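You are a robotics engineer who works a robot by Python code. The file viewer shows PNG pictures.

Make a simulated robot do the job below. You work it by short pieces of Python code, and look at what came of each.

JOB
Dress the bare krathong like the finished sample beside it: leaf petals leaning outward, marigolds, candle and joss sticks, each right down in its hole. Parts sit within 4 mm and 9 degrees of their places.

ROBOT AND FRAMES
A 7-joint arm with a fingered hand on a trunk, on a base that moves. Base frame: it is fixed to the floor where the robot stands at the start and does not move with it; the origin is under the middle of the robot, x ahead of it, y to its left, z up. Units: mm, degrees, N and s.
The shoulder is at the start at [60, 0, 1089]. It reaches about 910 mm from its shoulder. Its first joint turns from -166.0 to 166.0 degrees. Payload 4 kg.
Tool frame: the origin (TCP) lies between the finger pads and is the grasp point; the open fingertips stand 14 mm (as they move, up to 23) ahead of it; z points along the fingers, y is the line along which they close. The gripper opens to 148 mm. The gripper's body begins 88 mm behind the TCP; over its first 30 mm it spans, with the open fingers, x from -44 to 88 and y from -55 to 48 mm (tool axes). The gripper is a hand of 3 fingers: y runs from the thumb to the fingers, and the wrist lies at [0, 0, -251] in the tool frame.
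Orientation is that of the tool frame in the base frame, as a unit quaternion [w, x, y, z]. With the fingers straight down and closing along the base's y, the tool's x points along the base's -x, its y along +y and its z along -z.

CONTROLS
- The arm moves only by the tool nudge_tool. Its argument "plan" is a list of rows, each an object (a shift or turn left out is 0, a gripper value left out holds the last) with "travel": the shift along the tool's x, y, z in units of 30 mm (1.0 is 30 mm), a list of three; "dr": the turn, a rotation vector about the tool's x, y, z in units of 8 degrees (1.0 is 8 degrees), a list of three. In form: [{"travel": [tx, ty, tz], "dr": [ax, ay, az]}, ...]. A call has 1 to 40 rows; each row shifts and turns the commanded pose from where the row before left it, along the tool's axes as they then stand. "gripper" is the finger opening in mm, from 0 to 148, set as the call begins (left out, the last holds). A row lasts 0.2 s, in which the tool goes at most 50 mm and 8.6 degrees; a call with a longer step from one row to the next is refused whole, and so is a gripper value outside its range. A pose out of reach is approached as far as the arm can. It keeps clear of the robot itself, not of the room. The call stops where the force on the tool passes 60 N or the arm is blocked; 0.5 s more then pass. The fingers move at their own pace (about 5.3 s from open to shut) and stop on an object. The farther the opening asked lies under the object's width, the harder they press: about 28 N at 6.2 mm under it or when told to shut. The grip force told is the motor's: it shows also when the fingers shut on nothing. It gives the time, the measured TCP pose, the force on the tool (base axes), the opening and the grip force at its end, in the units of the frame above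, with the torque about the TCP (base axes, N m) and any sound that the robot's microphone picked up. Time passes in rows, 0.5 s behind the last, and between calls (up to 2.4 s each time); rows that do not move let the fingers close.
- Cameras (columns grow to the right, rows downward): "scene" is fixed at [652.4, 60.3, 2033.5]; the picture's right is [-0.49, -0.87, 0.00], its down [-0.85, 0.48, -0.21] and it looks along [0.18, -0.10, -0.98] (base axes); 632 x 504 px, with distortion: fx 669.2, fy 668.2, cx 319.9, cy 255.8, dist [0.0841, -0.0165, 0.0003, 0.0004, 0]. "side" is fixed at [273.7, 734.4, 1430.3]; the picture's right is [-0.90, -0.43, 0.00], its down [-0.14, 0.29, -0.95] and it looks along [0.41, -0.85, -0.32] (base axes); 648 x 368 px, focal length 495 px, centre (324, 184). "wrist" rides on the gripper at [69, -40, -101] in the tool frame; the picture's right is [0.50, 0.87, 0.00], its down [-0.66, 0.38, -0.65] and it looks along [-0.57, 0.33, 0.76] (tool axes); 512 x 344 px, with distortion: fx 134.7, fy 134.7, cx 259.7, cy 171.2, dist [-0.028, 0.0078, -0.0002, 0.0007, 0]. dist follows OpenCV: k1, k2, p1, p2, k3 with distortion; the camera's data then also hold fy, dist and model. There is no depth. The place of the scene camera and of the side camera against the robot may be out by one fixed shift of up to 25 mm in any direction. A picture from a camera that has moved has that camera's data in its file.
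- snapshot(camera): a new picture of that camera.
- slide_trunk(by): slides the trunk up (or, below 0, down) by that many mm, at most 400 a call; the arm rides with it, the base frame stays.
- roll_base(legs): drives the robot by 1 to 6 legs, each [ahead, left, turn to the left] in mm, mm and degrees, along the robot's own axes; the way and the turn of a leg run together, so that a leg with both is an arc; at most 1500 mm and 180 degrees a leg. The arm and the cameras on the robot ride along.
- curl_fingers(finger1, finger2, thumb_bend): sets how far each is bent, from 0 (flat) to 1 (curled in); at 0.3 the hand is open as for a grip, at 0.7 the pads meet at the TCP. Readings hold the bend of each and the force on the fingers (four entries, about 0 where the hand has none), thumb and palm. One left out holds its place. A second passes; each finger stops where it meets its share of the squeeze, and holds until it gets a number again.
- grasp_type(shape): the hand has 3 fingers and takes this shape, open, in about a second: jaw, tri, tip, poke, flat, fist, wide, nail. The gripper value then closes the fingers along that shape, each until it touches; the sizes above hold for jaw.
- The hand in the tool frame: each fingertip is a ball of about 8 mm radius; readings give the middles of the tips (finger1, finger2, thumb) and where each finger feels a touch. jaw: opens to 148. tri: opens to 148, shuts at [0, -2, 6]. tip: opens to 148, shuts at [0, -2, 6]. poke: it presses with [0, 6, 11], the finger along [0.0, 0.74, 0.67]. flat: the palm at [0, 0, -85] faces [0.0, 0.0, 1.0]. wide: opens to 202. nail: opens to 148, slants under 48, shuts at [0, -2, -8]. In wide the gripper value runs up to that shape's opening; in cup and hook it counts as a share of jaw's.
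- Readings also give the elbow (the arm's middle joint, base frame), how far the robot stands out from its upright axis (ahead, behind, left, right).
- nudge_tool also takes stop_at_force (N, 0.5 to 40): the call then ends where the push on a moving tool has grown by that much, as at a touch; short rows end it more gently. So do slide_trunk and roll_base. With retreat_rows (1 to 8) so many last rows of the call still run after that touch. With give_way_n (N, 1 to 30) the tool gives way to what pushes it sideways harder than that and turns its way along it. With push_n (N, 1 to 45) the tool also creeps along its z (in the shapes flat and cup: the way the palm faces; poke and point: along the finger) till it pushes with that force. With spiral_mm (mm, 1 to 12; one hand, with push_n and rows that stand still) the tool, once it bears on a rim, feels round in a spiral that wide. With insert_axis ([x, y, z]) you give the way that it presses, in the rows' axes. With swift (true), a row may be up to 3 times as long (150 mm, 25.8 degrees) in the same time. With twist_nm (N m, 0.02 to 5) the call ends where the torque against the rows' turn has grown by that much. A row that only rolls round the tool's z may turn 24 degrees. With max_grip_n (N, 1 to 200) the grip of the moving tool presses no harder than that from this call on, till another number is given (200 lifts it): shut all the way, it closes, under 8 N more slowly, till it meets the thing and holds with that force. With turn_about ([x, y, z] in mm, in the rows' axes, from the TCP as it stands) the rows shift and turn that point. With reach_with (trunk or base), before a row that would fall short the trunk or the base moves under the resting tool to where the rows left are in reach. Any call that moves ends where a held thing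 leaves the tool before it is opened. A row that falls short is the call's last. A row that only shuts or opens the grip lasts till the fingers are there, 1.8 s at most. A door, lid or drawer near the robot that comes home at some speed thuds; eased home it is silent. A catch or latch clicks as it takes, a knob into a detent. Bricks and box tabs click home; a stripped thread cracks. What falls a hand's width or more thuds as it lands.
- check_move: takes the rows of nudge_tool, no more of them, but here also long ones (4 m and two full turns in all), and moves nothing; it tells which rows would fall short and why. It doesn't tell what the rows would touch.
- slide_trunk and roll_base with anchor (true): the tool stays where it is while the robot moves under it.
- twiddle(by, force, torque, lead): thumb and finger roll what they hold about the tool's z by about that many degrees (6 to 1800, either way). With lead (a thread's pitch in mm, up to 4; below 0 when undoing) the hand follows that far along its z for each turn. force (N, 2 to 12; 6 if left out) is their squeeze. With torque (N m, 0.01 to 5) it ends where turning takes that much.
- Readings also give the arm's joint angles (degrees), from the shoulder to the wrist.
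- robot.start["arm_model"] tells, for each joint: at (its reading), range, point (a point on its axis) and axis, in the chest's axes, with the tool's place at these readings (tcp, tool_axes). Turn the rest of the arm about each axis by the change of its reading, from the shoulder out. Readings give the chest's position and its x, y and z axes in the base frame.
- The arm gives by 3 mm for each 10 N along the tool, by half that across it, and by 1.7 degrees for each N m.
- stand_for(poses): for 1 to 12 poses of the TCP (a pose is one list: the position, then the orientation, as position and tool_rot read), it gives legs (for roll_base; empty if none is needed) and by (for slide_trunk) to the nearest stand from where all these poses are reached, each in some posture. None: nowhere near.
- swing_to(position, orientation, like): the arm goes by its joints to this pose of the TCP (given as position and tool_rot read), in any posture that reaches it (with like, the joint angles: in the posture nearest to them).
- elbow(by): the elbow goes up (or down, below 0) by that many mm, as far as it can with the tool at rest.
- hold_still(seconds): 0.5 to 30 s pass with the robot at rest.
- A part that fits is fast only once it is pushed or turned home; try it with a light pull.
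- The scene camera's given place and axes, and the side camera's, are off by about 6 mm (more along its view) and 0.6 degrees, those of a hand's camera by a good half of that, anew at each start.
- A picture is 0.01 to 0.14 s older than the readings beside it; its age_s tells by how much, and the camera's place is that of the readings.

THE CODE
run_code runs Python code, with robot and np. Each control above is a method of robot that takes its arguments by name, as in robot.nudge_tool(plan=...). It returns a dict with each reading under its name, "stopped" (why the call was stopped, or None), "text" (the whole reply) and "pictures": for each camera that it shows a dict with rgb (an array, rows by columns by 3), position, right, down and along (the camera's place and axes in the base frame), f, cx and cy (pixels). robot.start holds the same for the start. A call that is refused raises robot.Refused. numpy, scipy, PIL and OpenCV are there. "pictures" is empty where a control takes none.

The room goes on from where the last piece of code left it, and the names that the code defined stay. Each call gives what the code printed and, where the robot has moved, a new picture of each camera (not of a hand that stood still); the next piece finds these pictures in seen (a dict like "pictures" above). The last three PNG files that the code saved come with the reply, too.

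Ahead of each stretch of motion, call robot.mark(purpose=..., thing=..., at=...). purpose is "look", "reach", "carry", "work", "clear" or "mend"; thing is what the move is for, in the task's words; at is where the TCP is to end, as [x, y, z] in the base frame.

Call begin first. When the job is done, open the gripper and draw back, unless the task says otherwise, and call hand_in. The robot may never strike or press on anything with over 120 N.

Request:
begin()

```text
The code runs in /workdir/runs/start0.
t: 0.0
position: [219.3, -249.5, 1249.3]
tool_rot: [0.001, 0.001, 1.0, 0.0]
contact_force: [0.0, 0.0, -0.4]
torque: [0.01, -0.02, 0.0]
grip_width: 148.0
finger_force: 0.1
shape: jaw
bend: [0.3, 0.3, 0.3]
finger forces: [0.0, 0.1, 0.0, 0.0, 0.0, 0.0]
fingertips: [[70.6, 40.4, 6.2], [-70.4, 41.2, 6.2], [-0.6, -82.5, 5.6]]
joint angles: [13.1, -12.4, -35.0, 93.2, -7.2, 97.0, -138.3]
elbow: [10.9, -11.3, 1424.3]
trunk travel left (down, up): [-524.0, 66.0]
robot x, y, heading: [-1.7, 2.7, 0.0]
stands out: [303.0, 285.0, 326.0, 341.0]
chest position: [0.7, 0.3, 1089.7]
chest axes: [[1.0, 0.0, 0.0], [0.0, 1.0, 0.0], [0.0, 0.0, 1.0]]
at 0 s; pictures: scene, wrist, side
```

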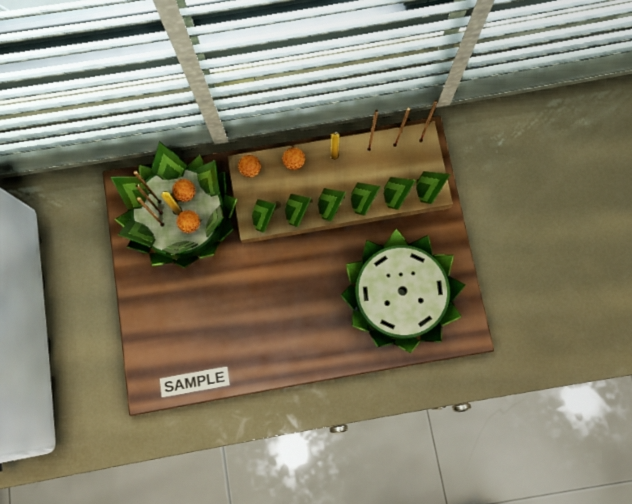

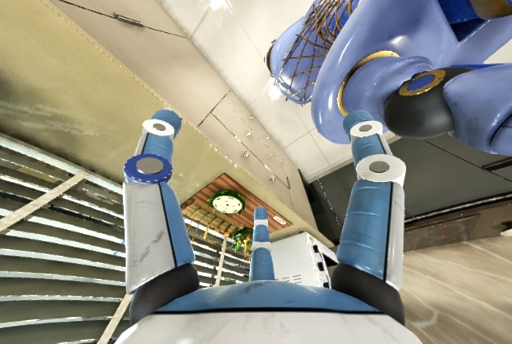

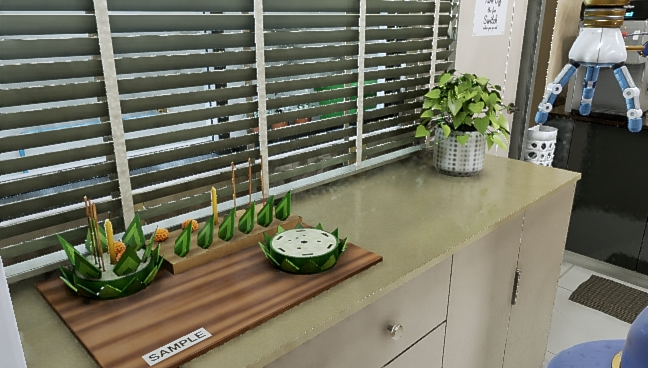

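```python
from PIL import Image
import cv2, json
st=robot.start
for k,v in st.items():
    if k!='pictures': print(k, v)
for c,p in st['pictures'].items():
    print(c,{k:(v if k!='rgb' else v.shape) for k,v in p.items()})
def crop(p,box,s,name):
    im=Image.fromarray(p['rgb'] if isinstance(p,dict) else p).crop(box)
    im=im.resize((im.width*s,im.height*s),Image.LANCZOS); im.save(name); return im
crop(st['pictures']['scene'],(100,130,250,280),7,'a.png')
crop(st['pictures']['scene'],(220,90,470,360),4,'b.png')
crop(st['pictures']['side'],(40,140,360,320),4,'c.png')
```

```text
stopped None
text t: 0.0
position: [219.3, -249.5, 1249.3]
tool_rot: [0.001, 0.001, 1.0, 0.0]
contact_force: [0.0, 0.0, -0.4]
torque: [0.01, -0.02, 0.0]
grip_width: 148.0
finger_force: 0.1
shape: jaw
bend: [0.3, 0.3, 0.3]
finger forces: [0.0, 0.1, 0.0, 0.0, 0.0, 0.0]
fingertips: [[70.6, 40.4, 6.2], [-70.4, 41.2, 6.2], [-0.6, -82.5, 5.6]]
joint angles: [13.1, -12.4, -35.0, 93.2, -7.2, 97.0, -138.3]
elbow: [10.9, -11.3, 1424.3]
trunk travel left (down, up): [-524.0, 66.0]
robot x, y, heading: [-1.7, 2.7, 0.0]
stands out: [303.0, 285.0, 326.0, 341.0]
chest position: [0.7, 0.3, 1089.7]
chest axes: [[1.0, 0.0, 0.0], [0.0, 1.0, 0.0], [0.0, 0.0, 1.0]]
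t 0.0
position [219.3, -249.5, 1249.3]
tool_rot [0.001, 0.001, 1.0, 0.0]
contact_force [0.0, 0.0, -0.4]
torque [0.01, -0.02, 0.0]
grip_width 148.0
finger_force 0.1
shape jaw
bend [0.3, 0.3, 0.3]
finger forces [0.0, 0.1, 0.0, 0.0, 0.0, 0.0]
fingertips [[70.6, 40.4, 6.2], [-70.4, 41.2, 6.2], [-0.6, -82.5, 5.6]]
joint angles [13.1, -12.4, -35.0, 93.2, -7.2, 97.0, -138.3]
elbow [10.9, -11.3, 1424.3]
trunk travel left (down, up) [-524.0, 66.0]
robot x, y, heading [-1.7, 2.7, 0.0]
stands out [303.0, 285.0, 326.0, 341.0]
chest position [0.7, 0.3, 1089.7]
chest axes [[1.0, 0.0, 0.0], [0.0, 1.0, 0.0], [0.0, 0.0, 1.0]]
arm_model {'at': [13.09, -12.45, -35.0, 93.17, -7.16, 97.02, -138.33], 'range': [[-164.0, 164.0], [-84.0, 118.0], [-147.0, 147.0], [2.0, 147.0], [-164.0, 164.0], [-115.0, 115.0], [-172.0, 172.0]], 'point': [[60.0, 0.0, -161.7], [60.0, 0.0, 0.2], [38.8, 4.9, 98.8], [13.1, -10.6, 335.3], [75.0, -87.0, 383.9], [220.1, -250.1, 410.8], [220.1, -250.1, 340.8]], 'axis': [[0.0, 0.0, -1.0], [0.2265, 0.974, 0.0], [-0.2099, 0.0488, 0.9765], [0.7311, 0.671, 0.1236], [0.6598, -0.7414, 0.1222], [0.747, 0.6648, -0.0001], [-0.0001, -0.0001, -1.0]], 'slides': [False, False, False, False, False, False, False], 'tcp': [220.1, -250.1, 160.1], 'tool_axes': [[-1.0, 0.0, 0.0001], [0.0, 1.0, -0.0001], [-0.0001, -0.0001, -1.0]]}
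scene {'position': array([ 652.4,   60.3, 2033.5]), 'right': array([-0.4936, -0.8697,  0.    ]), 'down': array([-0.8504,  0.4827, -0.2092]), 'along': array([ 0.182 , -0.1033, -0.9779]), 'f': 669.2, 'cx': 319.9, 'cy': 255.8, 'fy': 668.2, 'dist': array([ 0.0841, -0.0165,  0.0003,  0.0004,  0.    ]), 'model': 'radial', 'age_s': 0.054, 'rgb': (504, 632, 3)}
wrist {'position': array([ 152.1, -289.5, 1349.3]), 'right': array([-4.997e-01,  8.662e-01,  3.000e-04]), 'down': array([0.6551, 0.3777, 0.6544]), 'along': array([ 0.5667,  0.3273, -0.7562]), 'f': 134.7, 'cx': 259.7, 'cy': 171.2, 'fy': 134.7, 'dist': array([-0.028 ,  0.0078, -0.0002,  0.0007,  0.    ]), 'model': 'radial', 'age_s': 0.052, 'rgb': (344, 512, 3)}
side {'position': array([ 273.7,  734.4, 1430.3]), 'right': array([-0.9026, -0.4305,  0.    ]), 'down': array([-0.1384,  0.2901, -0.9469]), 'along': array([ 0.4077, -0.8547, -0.3214]), 'f': 494.9, 'cx': 324.0, 'cy': 184.0, 'age_s': 0.042, 'rgb': (368, 648, 3)}
at 0 s; pictures: a.png, b.png, c.png
```

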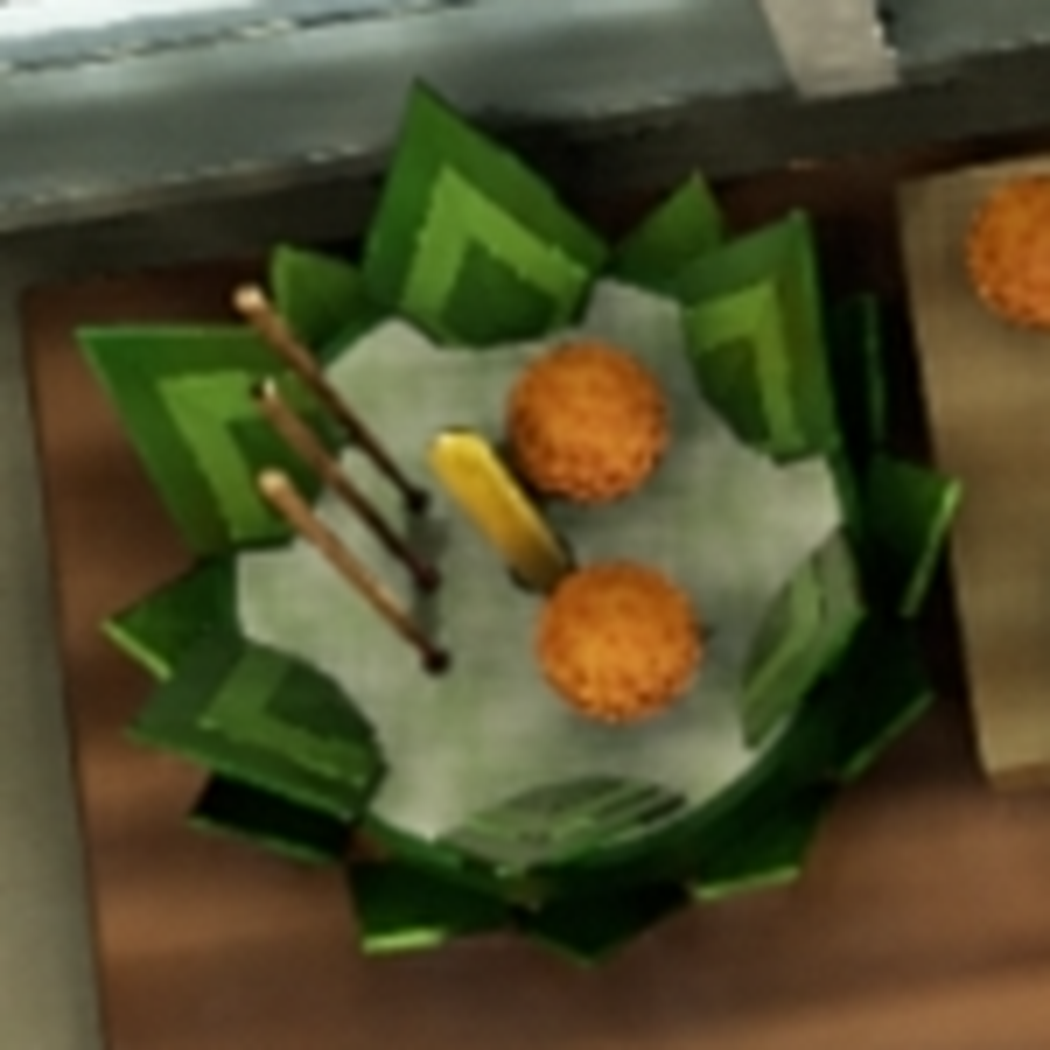

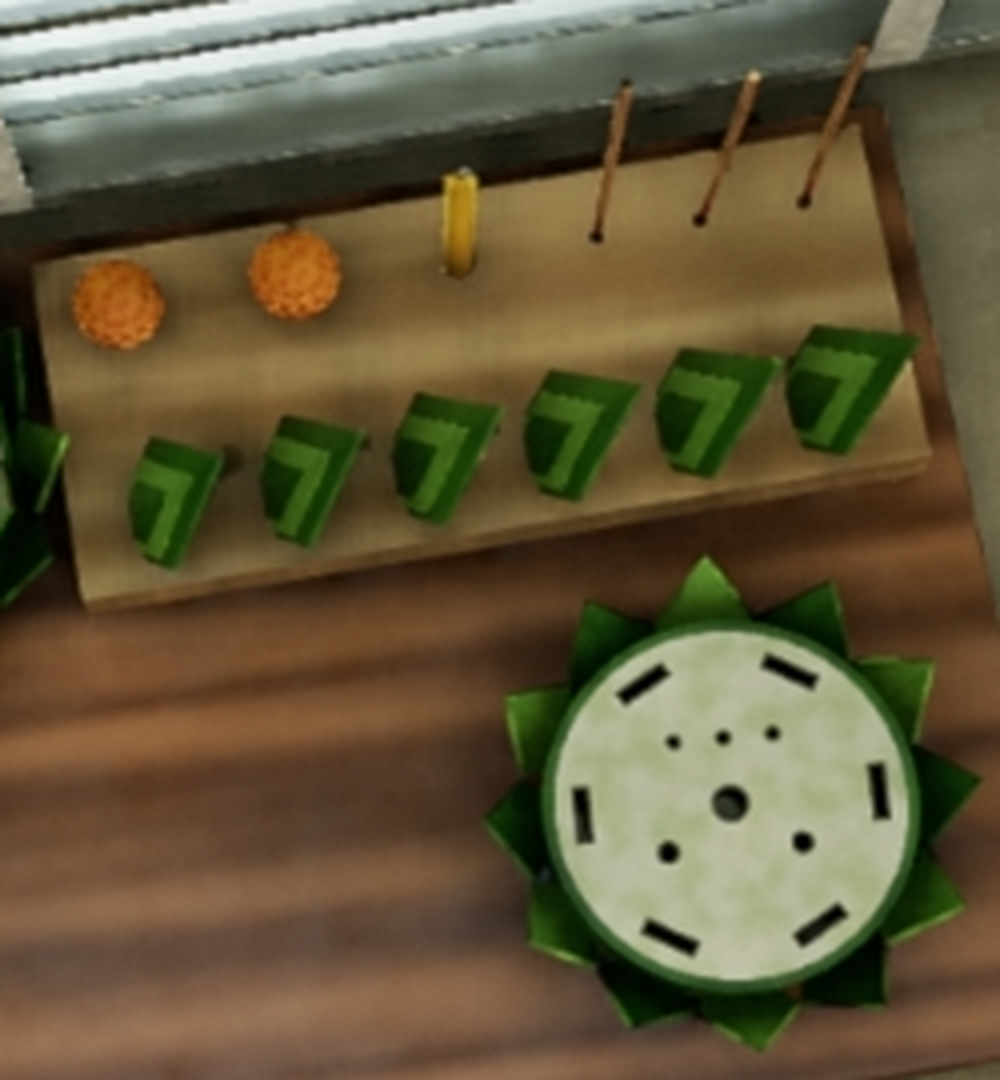

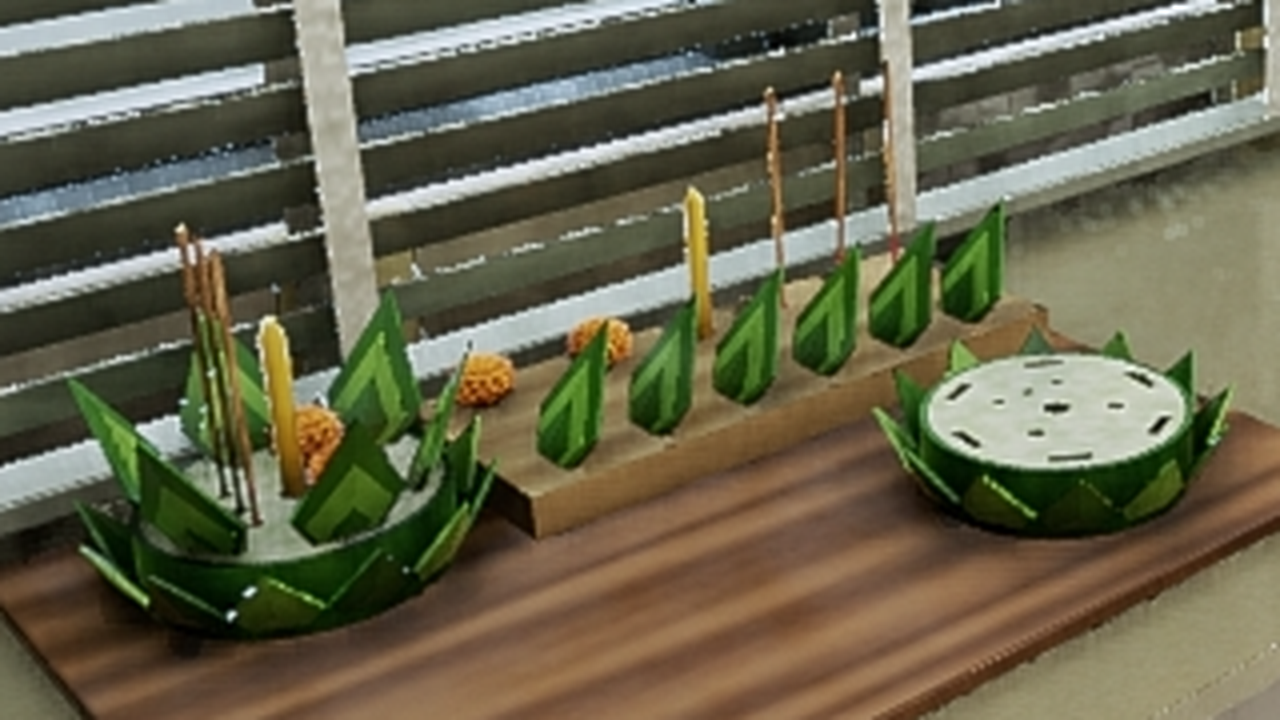

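```python
def avg(cam,n=8):
    ps=[robot.snapshot(camera=cam)['pictures'][cam] for _ in range(n)]
    p=dict(ps[-1]); p['rgbf']=np.mean([q['rgb'].astype(float) for q in ps],0); p['rgb']=p['rgbf'].round().astype(np.uint8); return p
S0=avg('scene'); D0=avg('side'); W0=avg('wrist',4)
def Rm(p): return np.array([p['right'],p['down'],p['along']])
def K(p): return np.array([[p['f'],0,p['cx']],[0,p.get('fy',p['f']),p['cy']],[0,0,1.]])
def ray(p,uv):
    n=cv2.undistortPointsIter(np.array([[uv]],float),K(p),np.array(p.get('dist',np.zeros(5)),float),None,None,(cv2.TERM_CRITERIA_COUNT|cv2.TERM_CRITERIA_EPS,100,1e-9))[0,0]
    d=Rm(p).T@np.array([n[0],n[1],1]); return np.array(p['position'],float),d/np.linalg.norm(d)
def proj(p,X):
    X=np.atleast_2d(np.array(X,float)); c=(X-p['position'])@Rm(p).T
    uv,_=cv2.projectPoints(c,np.zeros(3),np.zeros(3),K(p),np.array(p.get('dist',np.zeros(5)),float)); return uv[:,0].squeeze()
def onz(p,uv,z):
    o,d=ray(p,uv); return o+d*(z-o[2])/d[2]
def tri(obs):
    A=np.zeros((3,3));b=np.zeros(3);rs=[]
    for p,uv in obs:
        o,d=ray(p,uv);M=np.eye(3)-np.outer(d,d);A+=M;b+=M@o;rs.append((o,M))
    X=np.linalg.solve(A,b);return X,[round(float(np.linalg.norm(M@(X-o))),1) for o,M in rs]
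np.set_printoptions(precision=2,suppress=True,linewidth=160)
crop(S0,(335,220,475,360),8,'a.png')
crop(D0,(250,210,360,285),11,'b.png')
crop(D0,(145,150,315,280),8,'c.png')
```

```text
at 0 s; pictures: a.png, b.png, c.png
```

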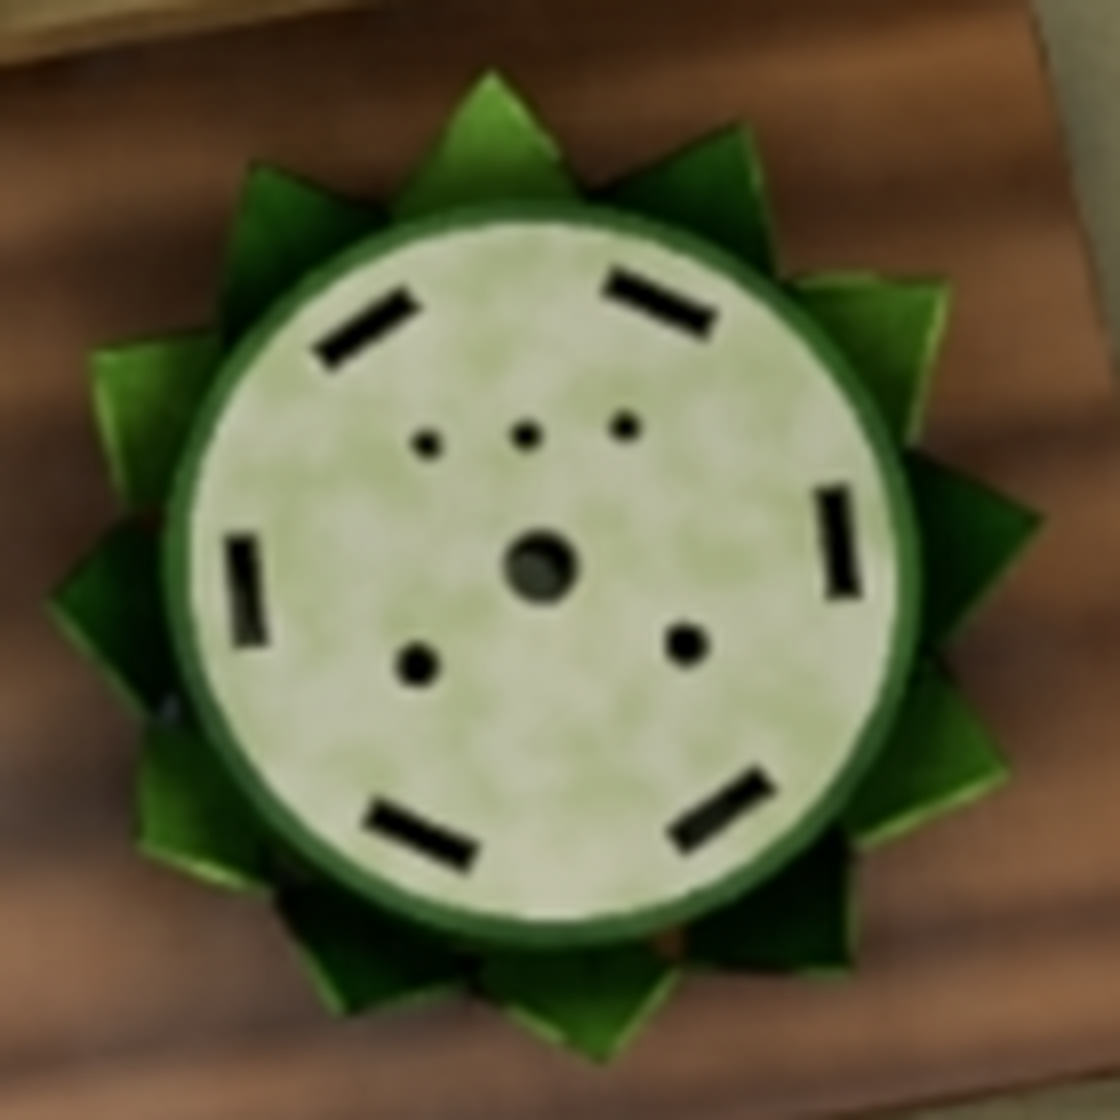

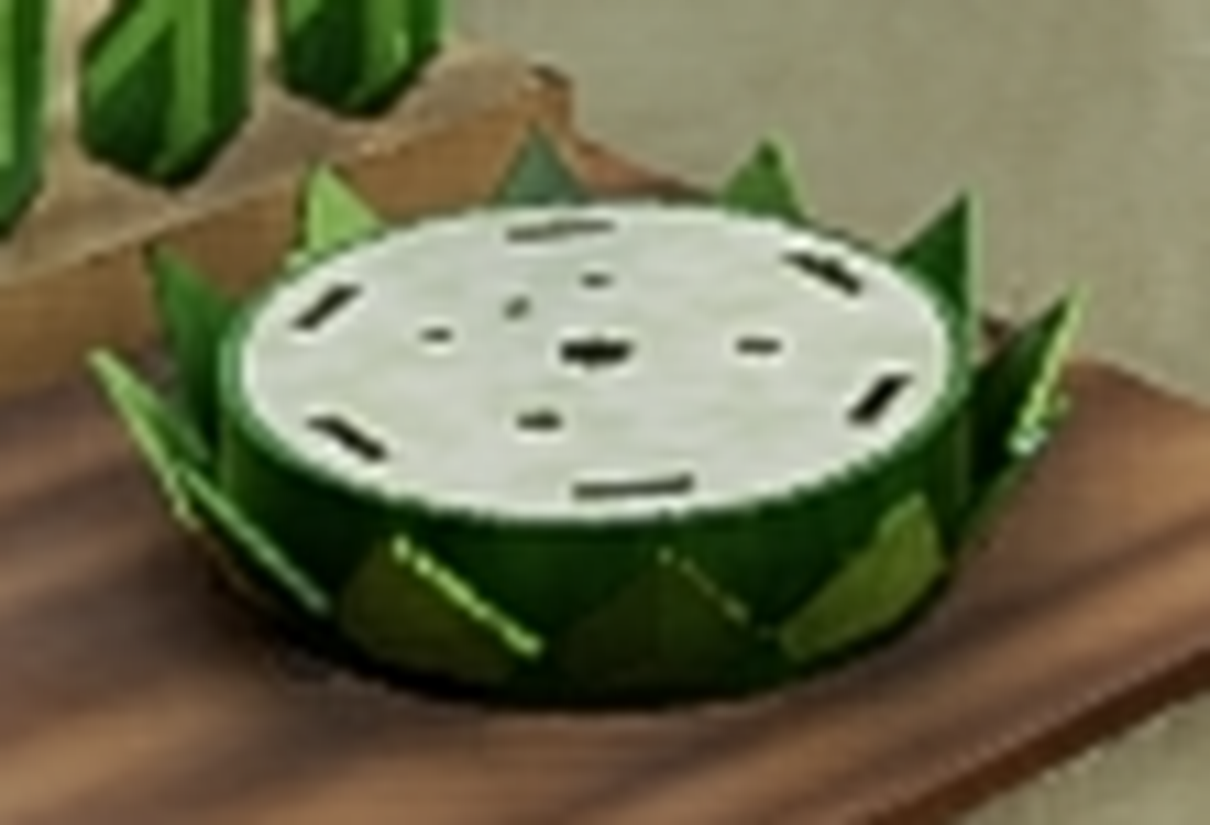

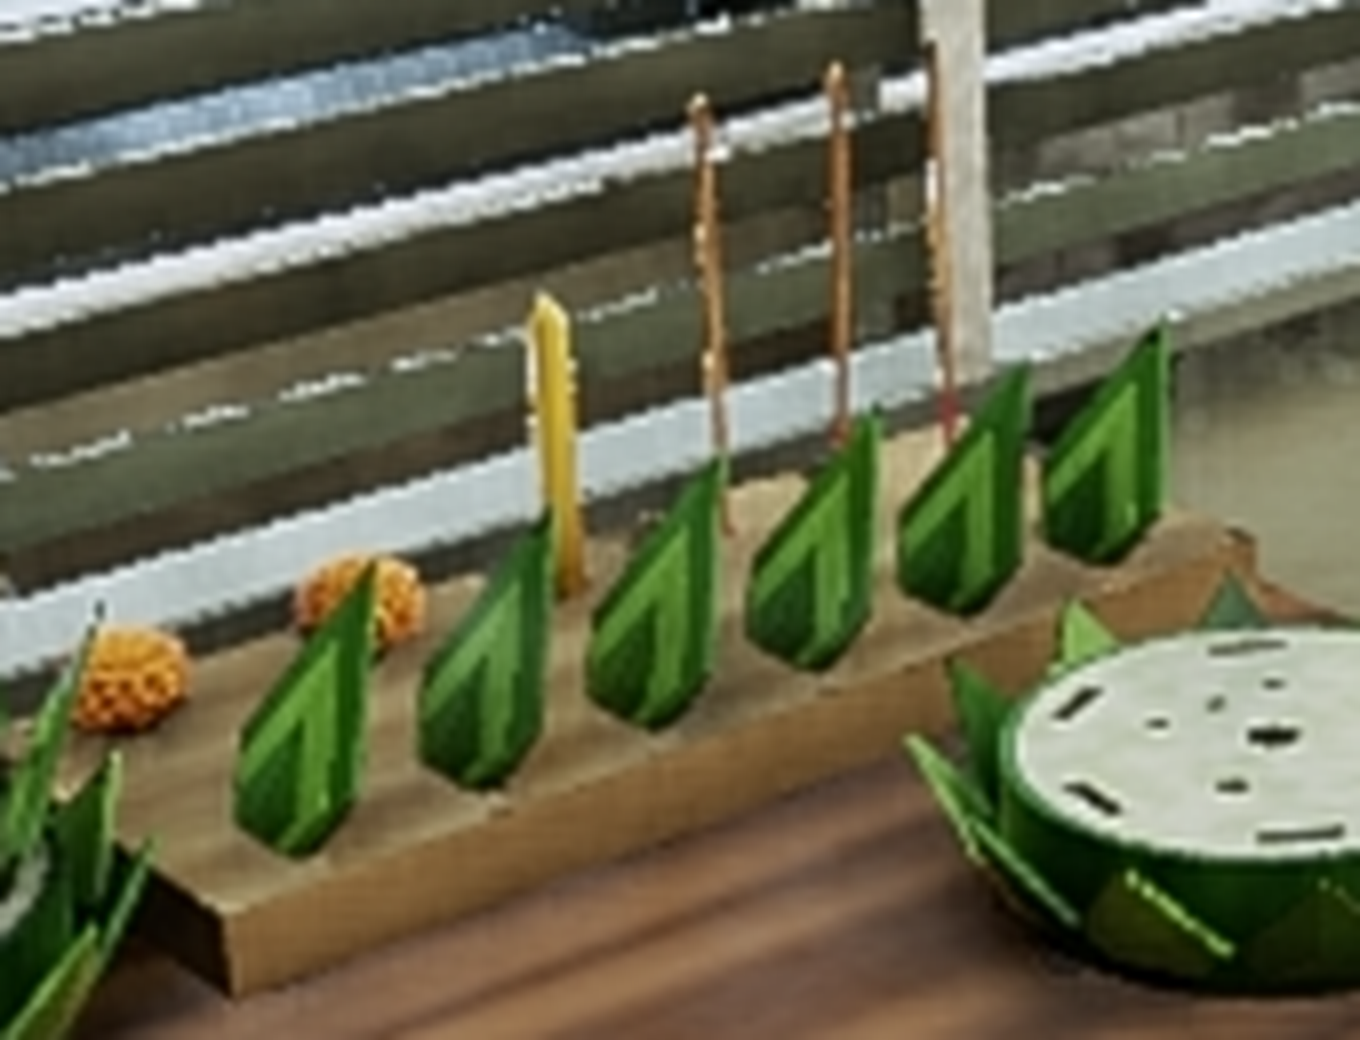

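```python
def cv(x0,y0,s): return lambda X,Y:(x0+X/s,y0+Y/s)
a=cv(335,220,8); b=cv(250,210,11); c=cv(145,150,8); bb=cv(220,90,4)
H={'candle':(a(541,567),b(596,351)),
'jL':(a(426,443),b(436,334)),'jM':(a(526,435),b(516,308)),'jR':(a(625,426),b(596,280)),
'mL':(a(417,665),b(539,420)),'mR':(a(686,644),b(758,346)),
's0':(a(837,542),b(560,231)),'s1':(a(660,303),b(327,307)),'s2':(a(366,328),b(348,438)),'s3':(a(246,590),b(633,488)),'s4':(a(421,835),b(879,399)),'s5':(a(721,810),b(825,274))}
for k,(u,v) in H.items(): print(k,*tri([(S0,u),(D0,v)]))
P={'candle_top':(bb(461,178),c(545,305)),'candle_base':(bb(459,268),c(570,590)),
'j1top':(bb(626,84),c(699,97)),'j2top':(bb(753,74),c(835,65)),'j3top':(bb(862,47),c(930,42)),'j1base':(bb(597,237),c(726,535)),
'm1':(bb(118,304),c(130,678)),'m2':(bb(295,274),c(360,603)),
'p1':(bb(225,456),c(373,560)),'p2':(bb(365,430),c(550,508)),'p3':(bb(503,406),c(722,455)),'p4':(bb(641,385),c(877,408)),'p5':(bb(782,359),c(1028,362)),'p6':(bb(921,337),c(1165,320)),
'rackFL':(bb(84,598),c(226,912)),'rackFR':(bb(930,456),c(1250,545))}
for k,(u,v) in P.items(): print(k,*tri([(S0,u),(D0,v)]))
print('board',tri([(S0,(494,350)),(D0,(383,258))]),tri([(S0,(103,171)),(D0,(36,285))]))
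crop(S0,(230,135,350,250),10,'a.png')
crop(S0,(340,95,460,225),10,'b.png')
crop(D0,(45,185,175,310),10,'c.png')
```

```text
candle [ 737.01 -139.93  960.51] [1.8, 1.8]
jL [ 770.07 -132.99  960.44] [1.4, 1.4]
jM [ 761.66 -151.51  960.1 ] [1.6, 1.6]
jR [ 753.18 -169.99  960.34] [1.4, 1.4]
mL [ 732.37 -107.76  960.52] [2.0, 2.0]
mR [ 709.35 -157.27  959.87] [1.9, 1.9]
s0 [ 734.24 -176.92  975.31] [28.7, 28.7]
s1 [ 794.46 -179.87  943.93] [26.4, 26.4]
s2 [ 799.18 -141.77  927.14] [0.8, 0.8]
s3 [738.97 -99.66 948.48] [25.7, 25.7]
s4 [680.8  -98.25 979.51] [21.2, 21.2]
s5 [ 680.54 -138.01  989.7 ] [6.3, 6.3]
candle_top [ 995.76 -162.28 1039.66] [0.1, 0.1]
candle_base [ 993.07 -161.49  947.73] [0.7, 0.7]
j1top [ 979.95 -223.45 1090.42] [0.0, 0.0]
j2top [ 958.93 -266.3  1092.27] [0.2, 0.2]
j3top [ 949.06 -307.44 1090.65] [0.6, 0.6]
j1base [ 976.32 -219.9   947.06] [0.9, 0.9]
m1 [1043.38  -26.53  964.19] [0.7, 0.7]
m2 [1019.4   -97.09  963.79] [0.3, 0.3]
p1 [ 949.73  -27.71 1016.52] [1.4, 1.4]
p2 [ 932.33  -81.24 1014.92] [1.5, 1.5]
p3 [ 913.1  -134.19 1015.3 ] [0.6, 0.6]
p4 [ 893.86 -186.04 1015.15] [1.0, 1.0]
p5 [ 875.18 -240.52 1014.66] [0.5, 0.5]
p6 [ 856.06 -292.93 1014.53] [0.9, 0.9]
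rackFL [943.96  46.59 948.18] [0.6, 0.6]
rackFR [ 824.82 -292.3   943.72] [2.5, 2.5]
board (array([ 582.97, -227.92,  914.66]), [2.3, 2.3]) (array([1174.71,  193.81,  919.25]), [2.0, 2.0])
at 0 s; pictures: a.png, b.png, c.png
```

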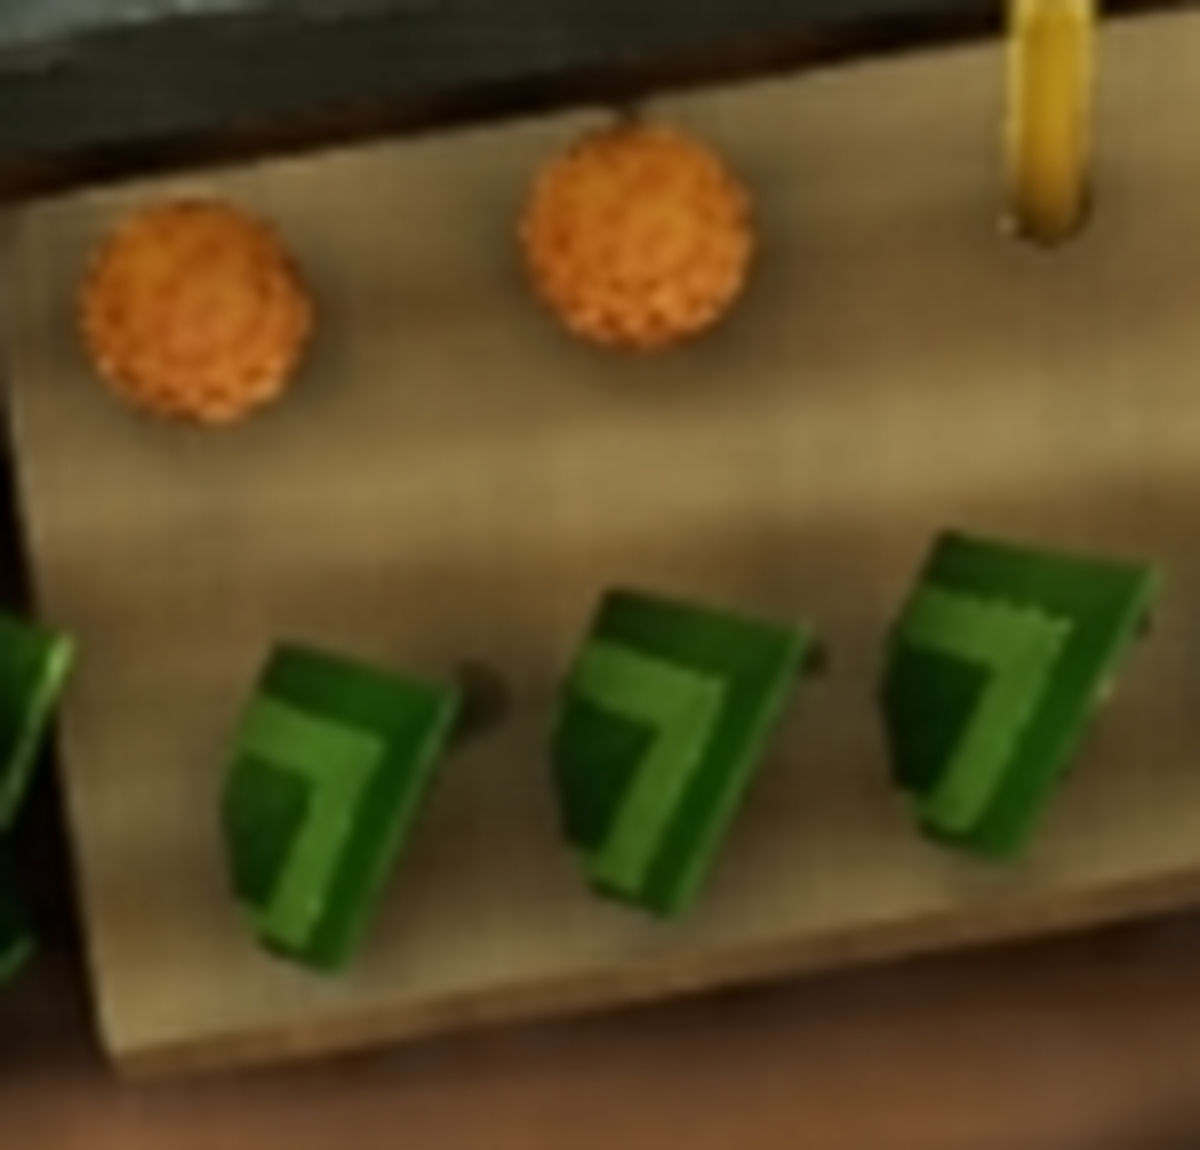

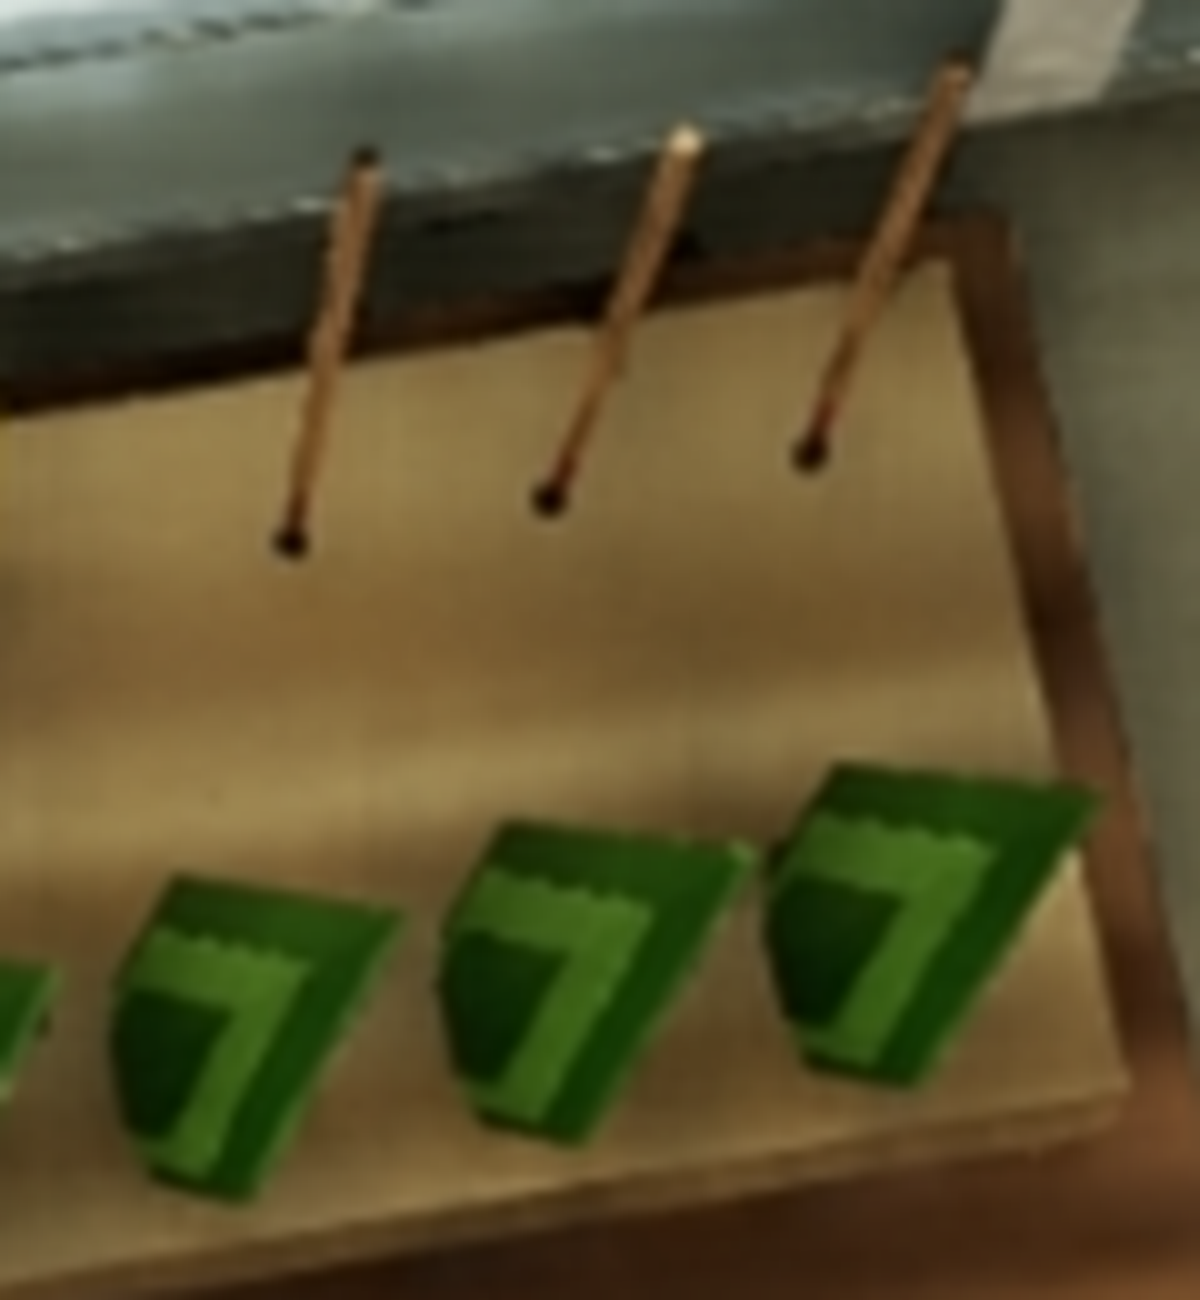

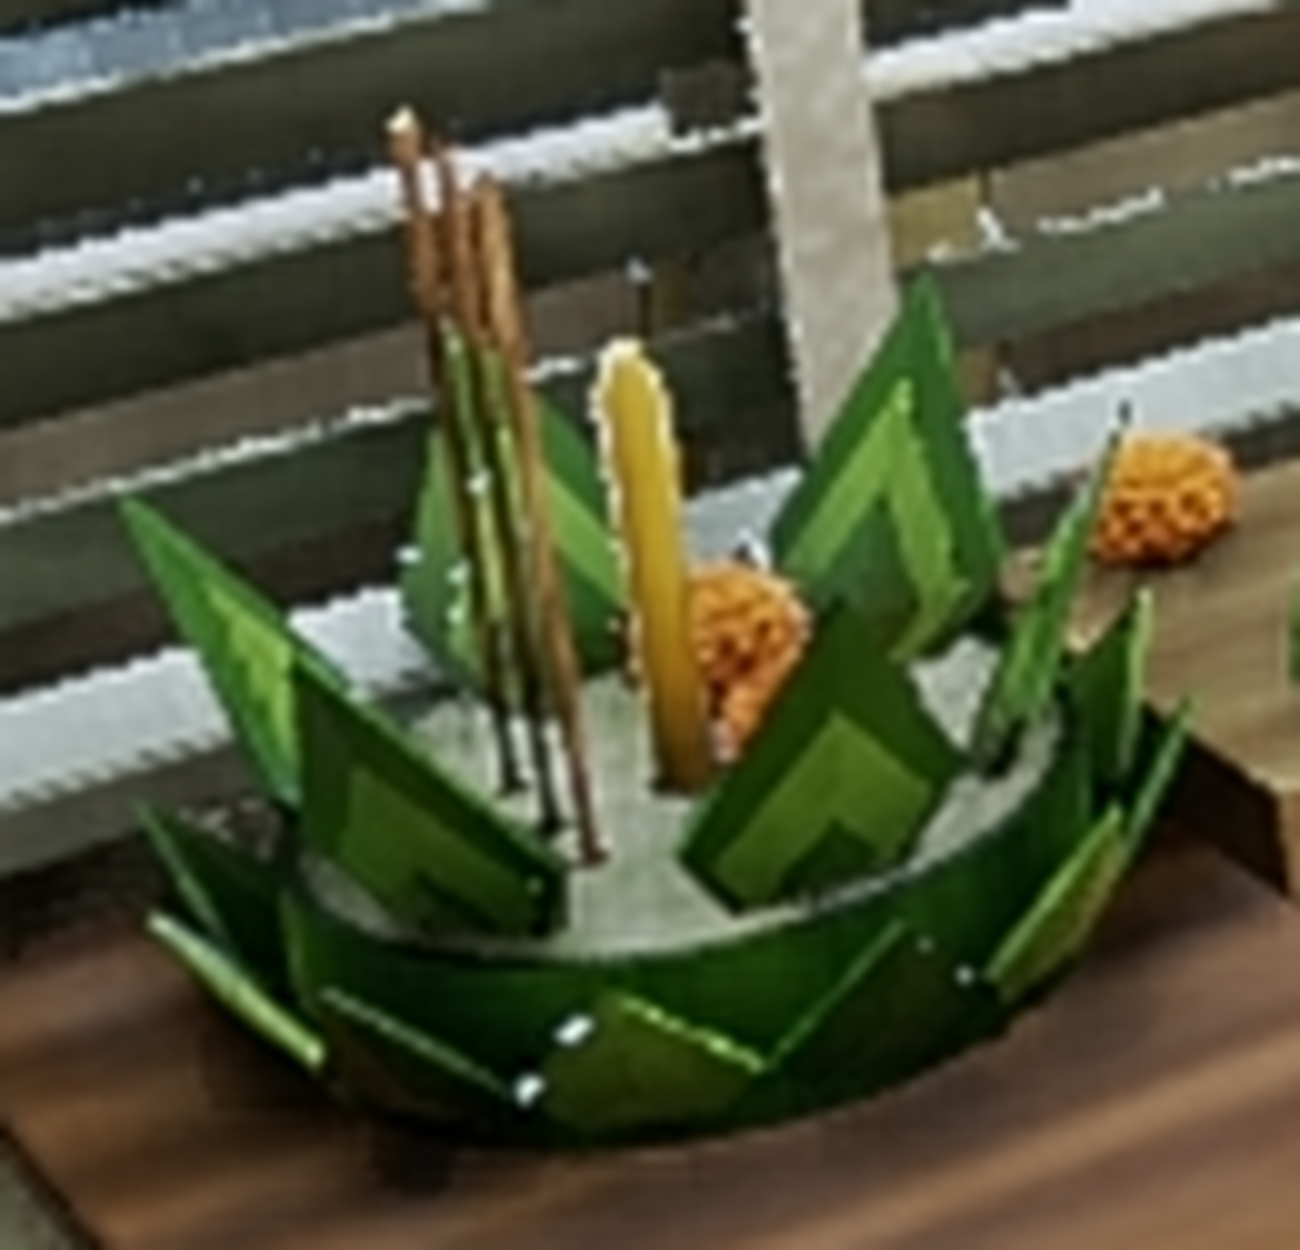

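```python
sl=[a(837,542),a(660,303),a(366,328),a(246,590),a(421,835),a(721,810)]
sd=[b(825,274),b(560,231),b(327,307),b(348,438),b(633,488),b(879,399)]
for i in range(6): H['s%d'%i]=(sl[i],sd[i])
Kc=onz(S0,H['candle'][0],960)
for k,(u,v) in H.items():
    d=onz(S0,u,960)-Kc; print(k,*tri([(S0,u),(D0,v)]),'r %.1f ang %.1f'%(np.hypot(*d[:2]),np.degrees(np.arctan2(d[1],d[0]))))
th=np.radians(-19.4); N=np.array([np.cos(th),np.sin(th),0]); L=np.array([-np.sin(th),np.cos(th),0]); Z=np.array([0,0,1.])
def nl(X): return np.array([X@N,X@L,X[2]])
a2=cv(230,135,10); b2=cv(340,95,10); c2=cv(45,185,10); a0=cv(100,130,7)
for k,(u,v) in P.items(): print(k,nl(tri([(S0,u),(D0,v)])[0]))
print('petal1')
for u,v in [(a2(462,685),c(373,560)),(a2(278,643),c(238,757)),(a2(342,972),c(357,803)),(a2(268,950),c(308,855)),(a2(222,800),c(236,818))]:
    X,e=tri([(S0,u),(D0,v)]);print(nl(X),e)
print('petal4')
for u,v in [(b2(405,912),c(877,408)),(b2(178,875),c(750,588)),(b2(250,1203),c(870,620)),(b2(155,1180),c(822,668))]:
    X,e=tri([(S0,u),(D0,v)]);print(nl(X),e)
print('K',nl(Kc))
print('sample')
for u,v in [(a0(541,570),c2(684,785)),(a0(455,447),c2(622,355)),(a0(417,500),c2(512,785)),(a0(426,578),c2(550,825)),(a0(434,660),c2(592,858)),(a0(248,297),c2(401,120)),(a0(272,483),c2(485,182)),(a0(800,210),c2(925,270)),(a0(77,331),c2(118,495)),(a0(128,735),c2(296,645))]:
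    X,e=tri([(S0,u),(D0,v)]);print(nl(X),e)
print('counter edge',[nl(onz(S0,u,902)) for u in [(0,488),(300,433),(630,376)]])
print('counter edge side',[nl(onz(D0,u,902)) for u in [(580,174),(448,250),(270,357)]])
print('board',[nl(onz(S0,u,917)) for u in [(103,171),(130,413),(494,349),(441,116)]])
# blind tape bottoms
crop(S0,(130,0,520,180),3,'a.png'); crop(D0,(0,80,400,300),3,'b.png'); crop(D0,(520,0,648,150),8,'c.png')
```

```text
candle [ 737.01 -139.93  960.51] [1.8, 1.8] r 0.0 ang 0.0
jL [ 770.07 -132.99  960.44] [1.4, 1.4] r 34.1 ang 12.0
jM [ 761.66 -151.51  960.1 ] [1.6, 1.6] r 27.3 ang -24.7
jR [ 753.18 -169.99  960.34] [1.4, 1.4] r 34.1 ang -61.1
mL [ 732.37 -107.76  960.52] [2.0, 2.0] r 32.4 ang 98.6
mR [ 709.35 -157.27  959.87] [1.9, 1.9] r 32.7 ang -148.2
s0 [ 712.21 -194.69  959.63] [1.9, 1.9] r 60.1 ang -114.6
s1 [ 771.77 -189.52  959.84] [1.6, 1.6] r 60.4 ang -54.8
s2 [ 796.54 -134.68  960.36] [1.3, 1.3] r 60.2 ang 5.2
s3 [762.44 -85.63 960.09] [1.9, 1.9] r 59.9 ang 65.0
s4 [702.79 -90.81 960.08] [2.3, 2.3] r 60.0 ang 125.3
s5 [ 677.33 -145.83  959.9 ] [1.9, 1.9] r 60.1 ang -174.5
candle_top [ 993.13  177.69 1039.66]
candle_base [990.33 177.54 947.73]
j1top [ 998.53  114.74 1090.42]
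j2top [ 992.94   67.34 1092.27]
j3top [ 997.3    25.26 1090.65]
j1base [993.93 116.88 947.06]
m1 [992.95 321.55 964.19]
m2 [993.77 247.03 963.79]
p1 [ 905.01  289.33 1016.52]
p2 [ 906.38  233.06 1014.92]
p3 [ 905.83  176.72 1015.3 ]
p4 [ 904.9   121.43 1015.15]
p5 [ 905.39   63.84 1014.66]
p6 [ 904.76    8.06 1014.53]
rackFL [874.89 357.5  948.18]
rackFR [875.08  -1.73 943.72]
petal1
[ 905.8   289.11 1016.23] [1.2, 1.2]
[935.94 318.73 957.97] [0.9, 0.9]
[876.33 316.99 964.38] [0.8, 0.8]
[885.51 328.42 950.09] [0.0, 0.0]
[912.36 332.71 952.82] [1.1, 1.1]
petal4
[ 905.05  121.12 1015.03] [1.1, 1.1]
[936.1  148.53 956.04] [1.1, 1.1]
[875.75 148.68 964.36] [1.4, 1.4]
[885.53 160.98 949.93] [0.2, 0.2]
K [740.52 111.4  960.  ]
sample
[937.24 452.76 961.68] [0.8, 0.8]
[ 938.44  451.76 1054.12] [0.7, 0.7]
[958.59 478.43 963.38] [0.3, 0.3]
[939.59 478.97 961.92] [0.2, 0.2]
[919.   479.34 962.76] [0.1, 0.1]
[ 959.64  479.07 1104.59] [0.5, 0.5]
[ 919.45  479.47 1102.98] [0.6, 0.6]
[ 985.95  371.27 1035.52] [0.4, 0.4]
[ 985.32  532.27 1035.53] [0.4, 0.4]
[ 891.57  532.41 1036.51] [0.1, 0.1]
counter edge [array([554.79, 791.77, 902.  ]), array([548.79, 314.87, 902.  ]), array([ 546.2 , -232.38,  902.  ])]
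counter edge side [array([  550.13, -1034.93,   902.  ]), array([ 557.9 , -180.81,  902.  ]), array([553.87, 367.27, 902.  ])]
board [array([1045.59,  575.55,  917.  ]), array([629.73, 577.68, 917.  ]), array([625.4 , -22.74, 917.  ]), array([1042.62,  -25.02,  917.  ])]
at 0 s; pictures: a.png, b.png, c.png
```

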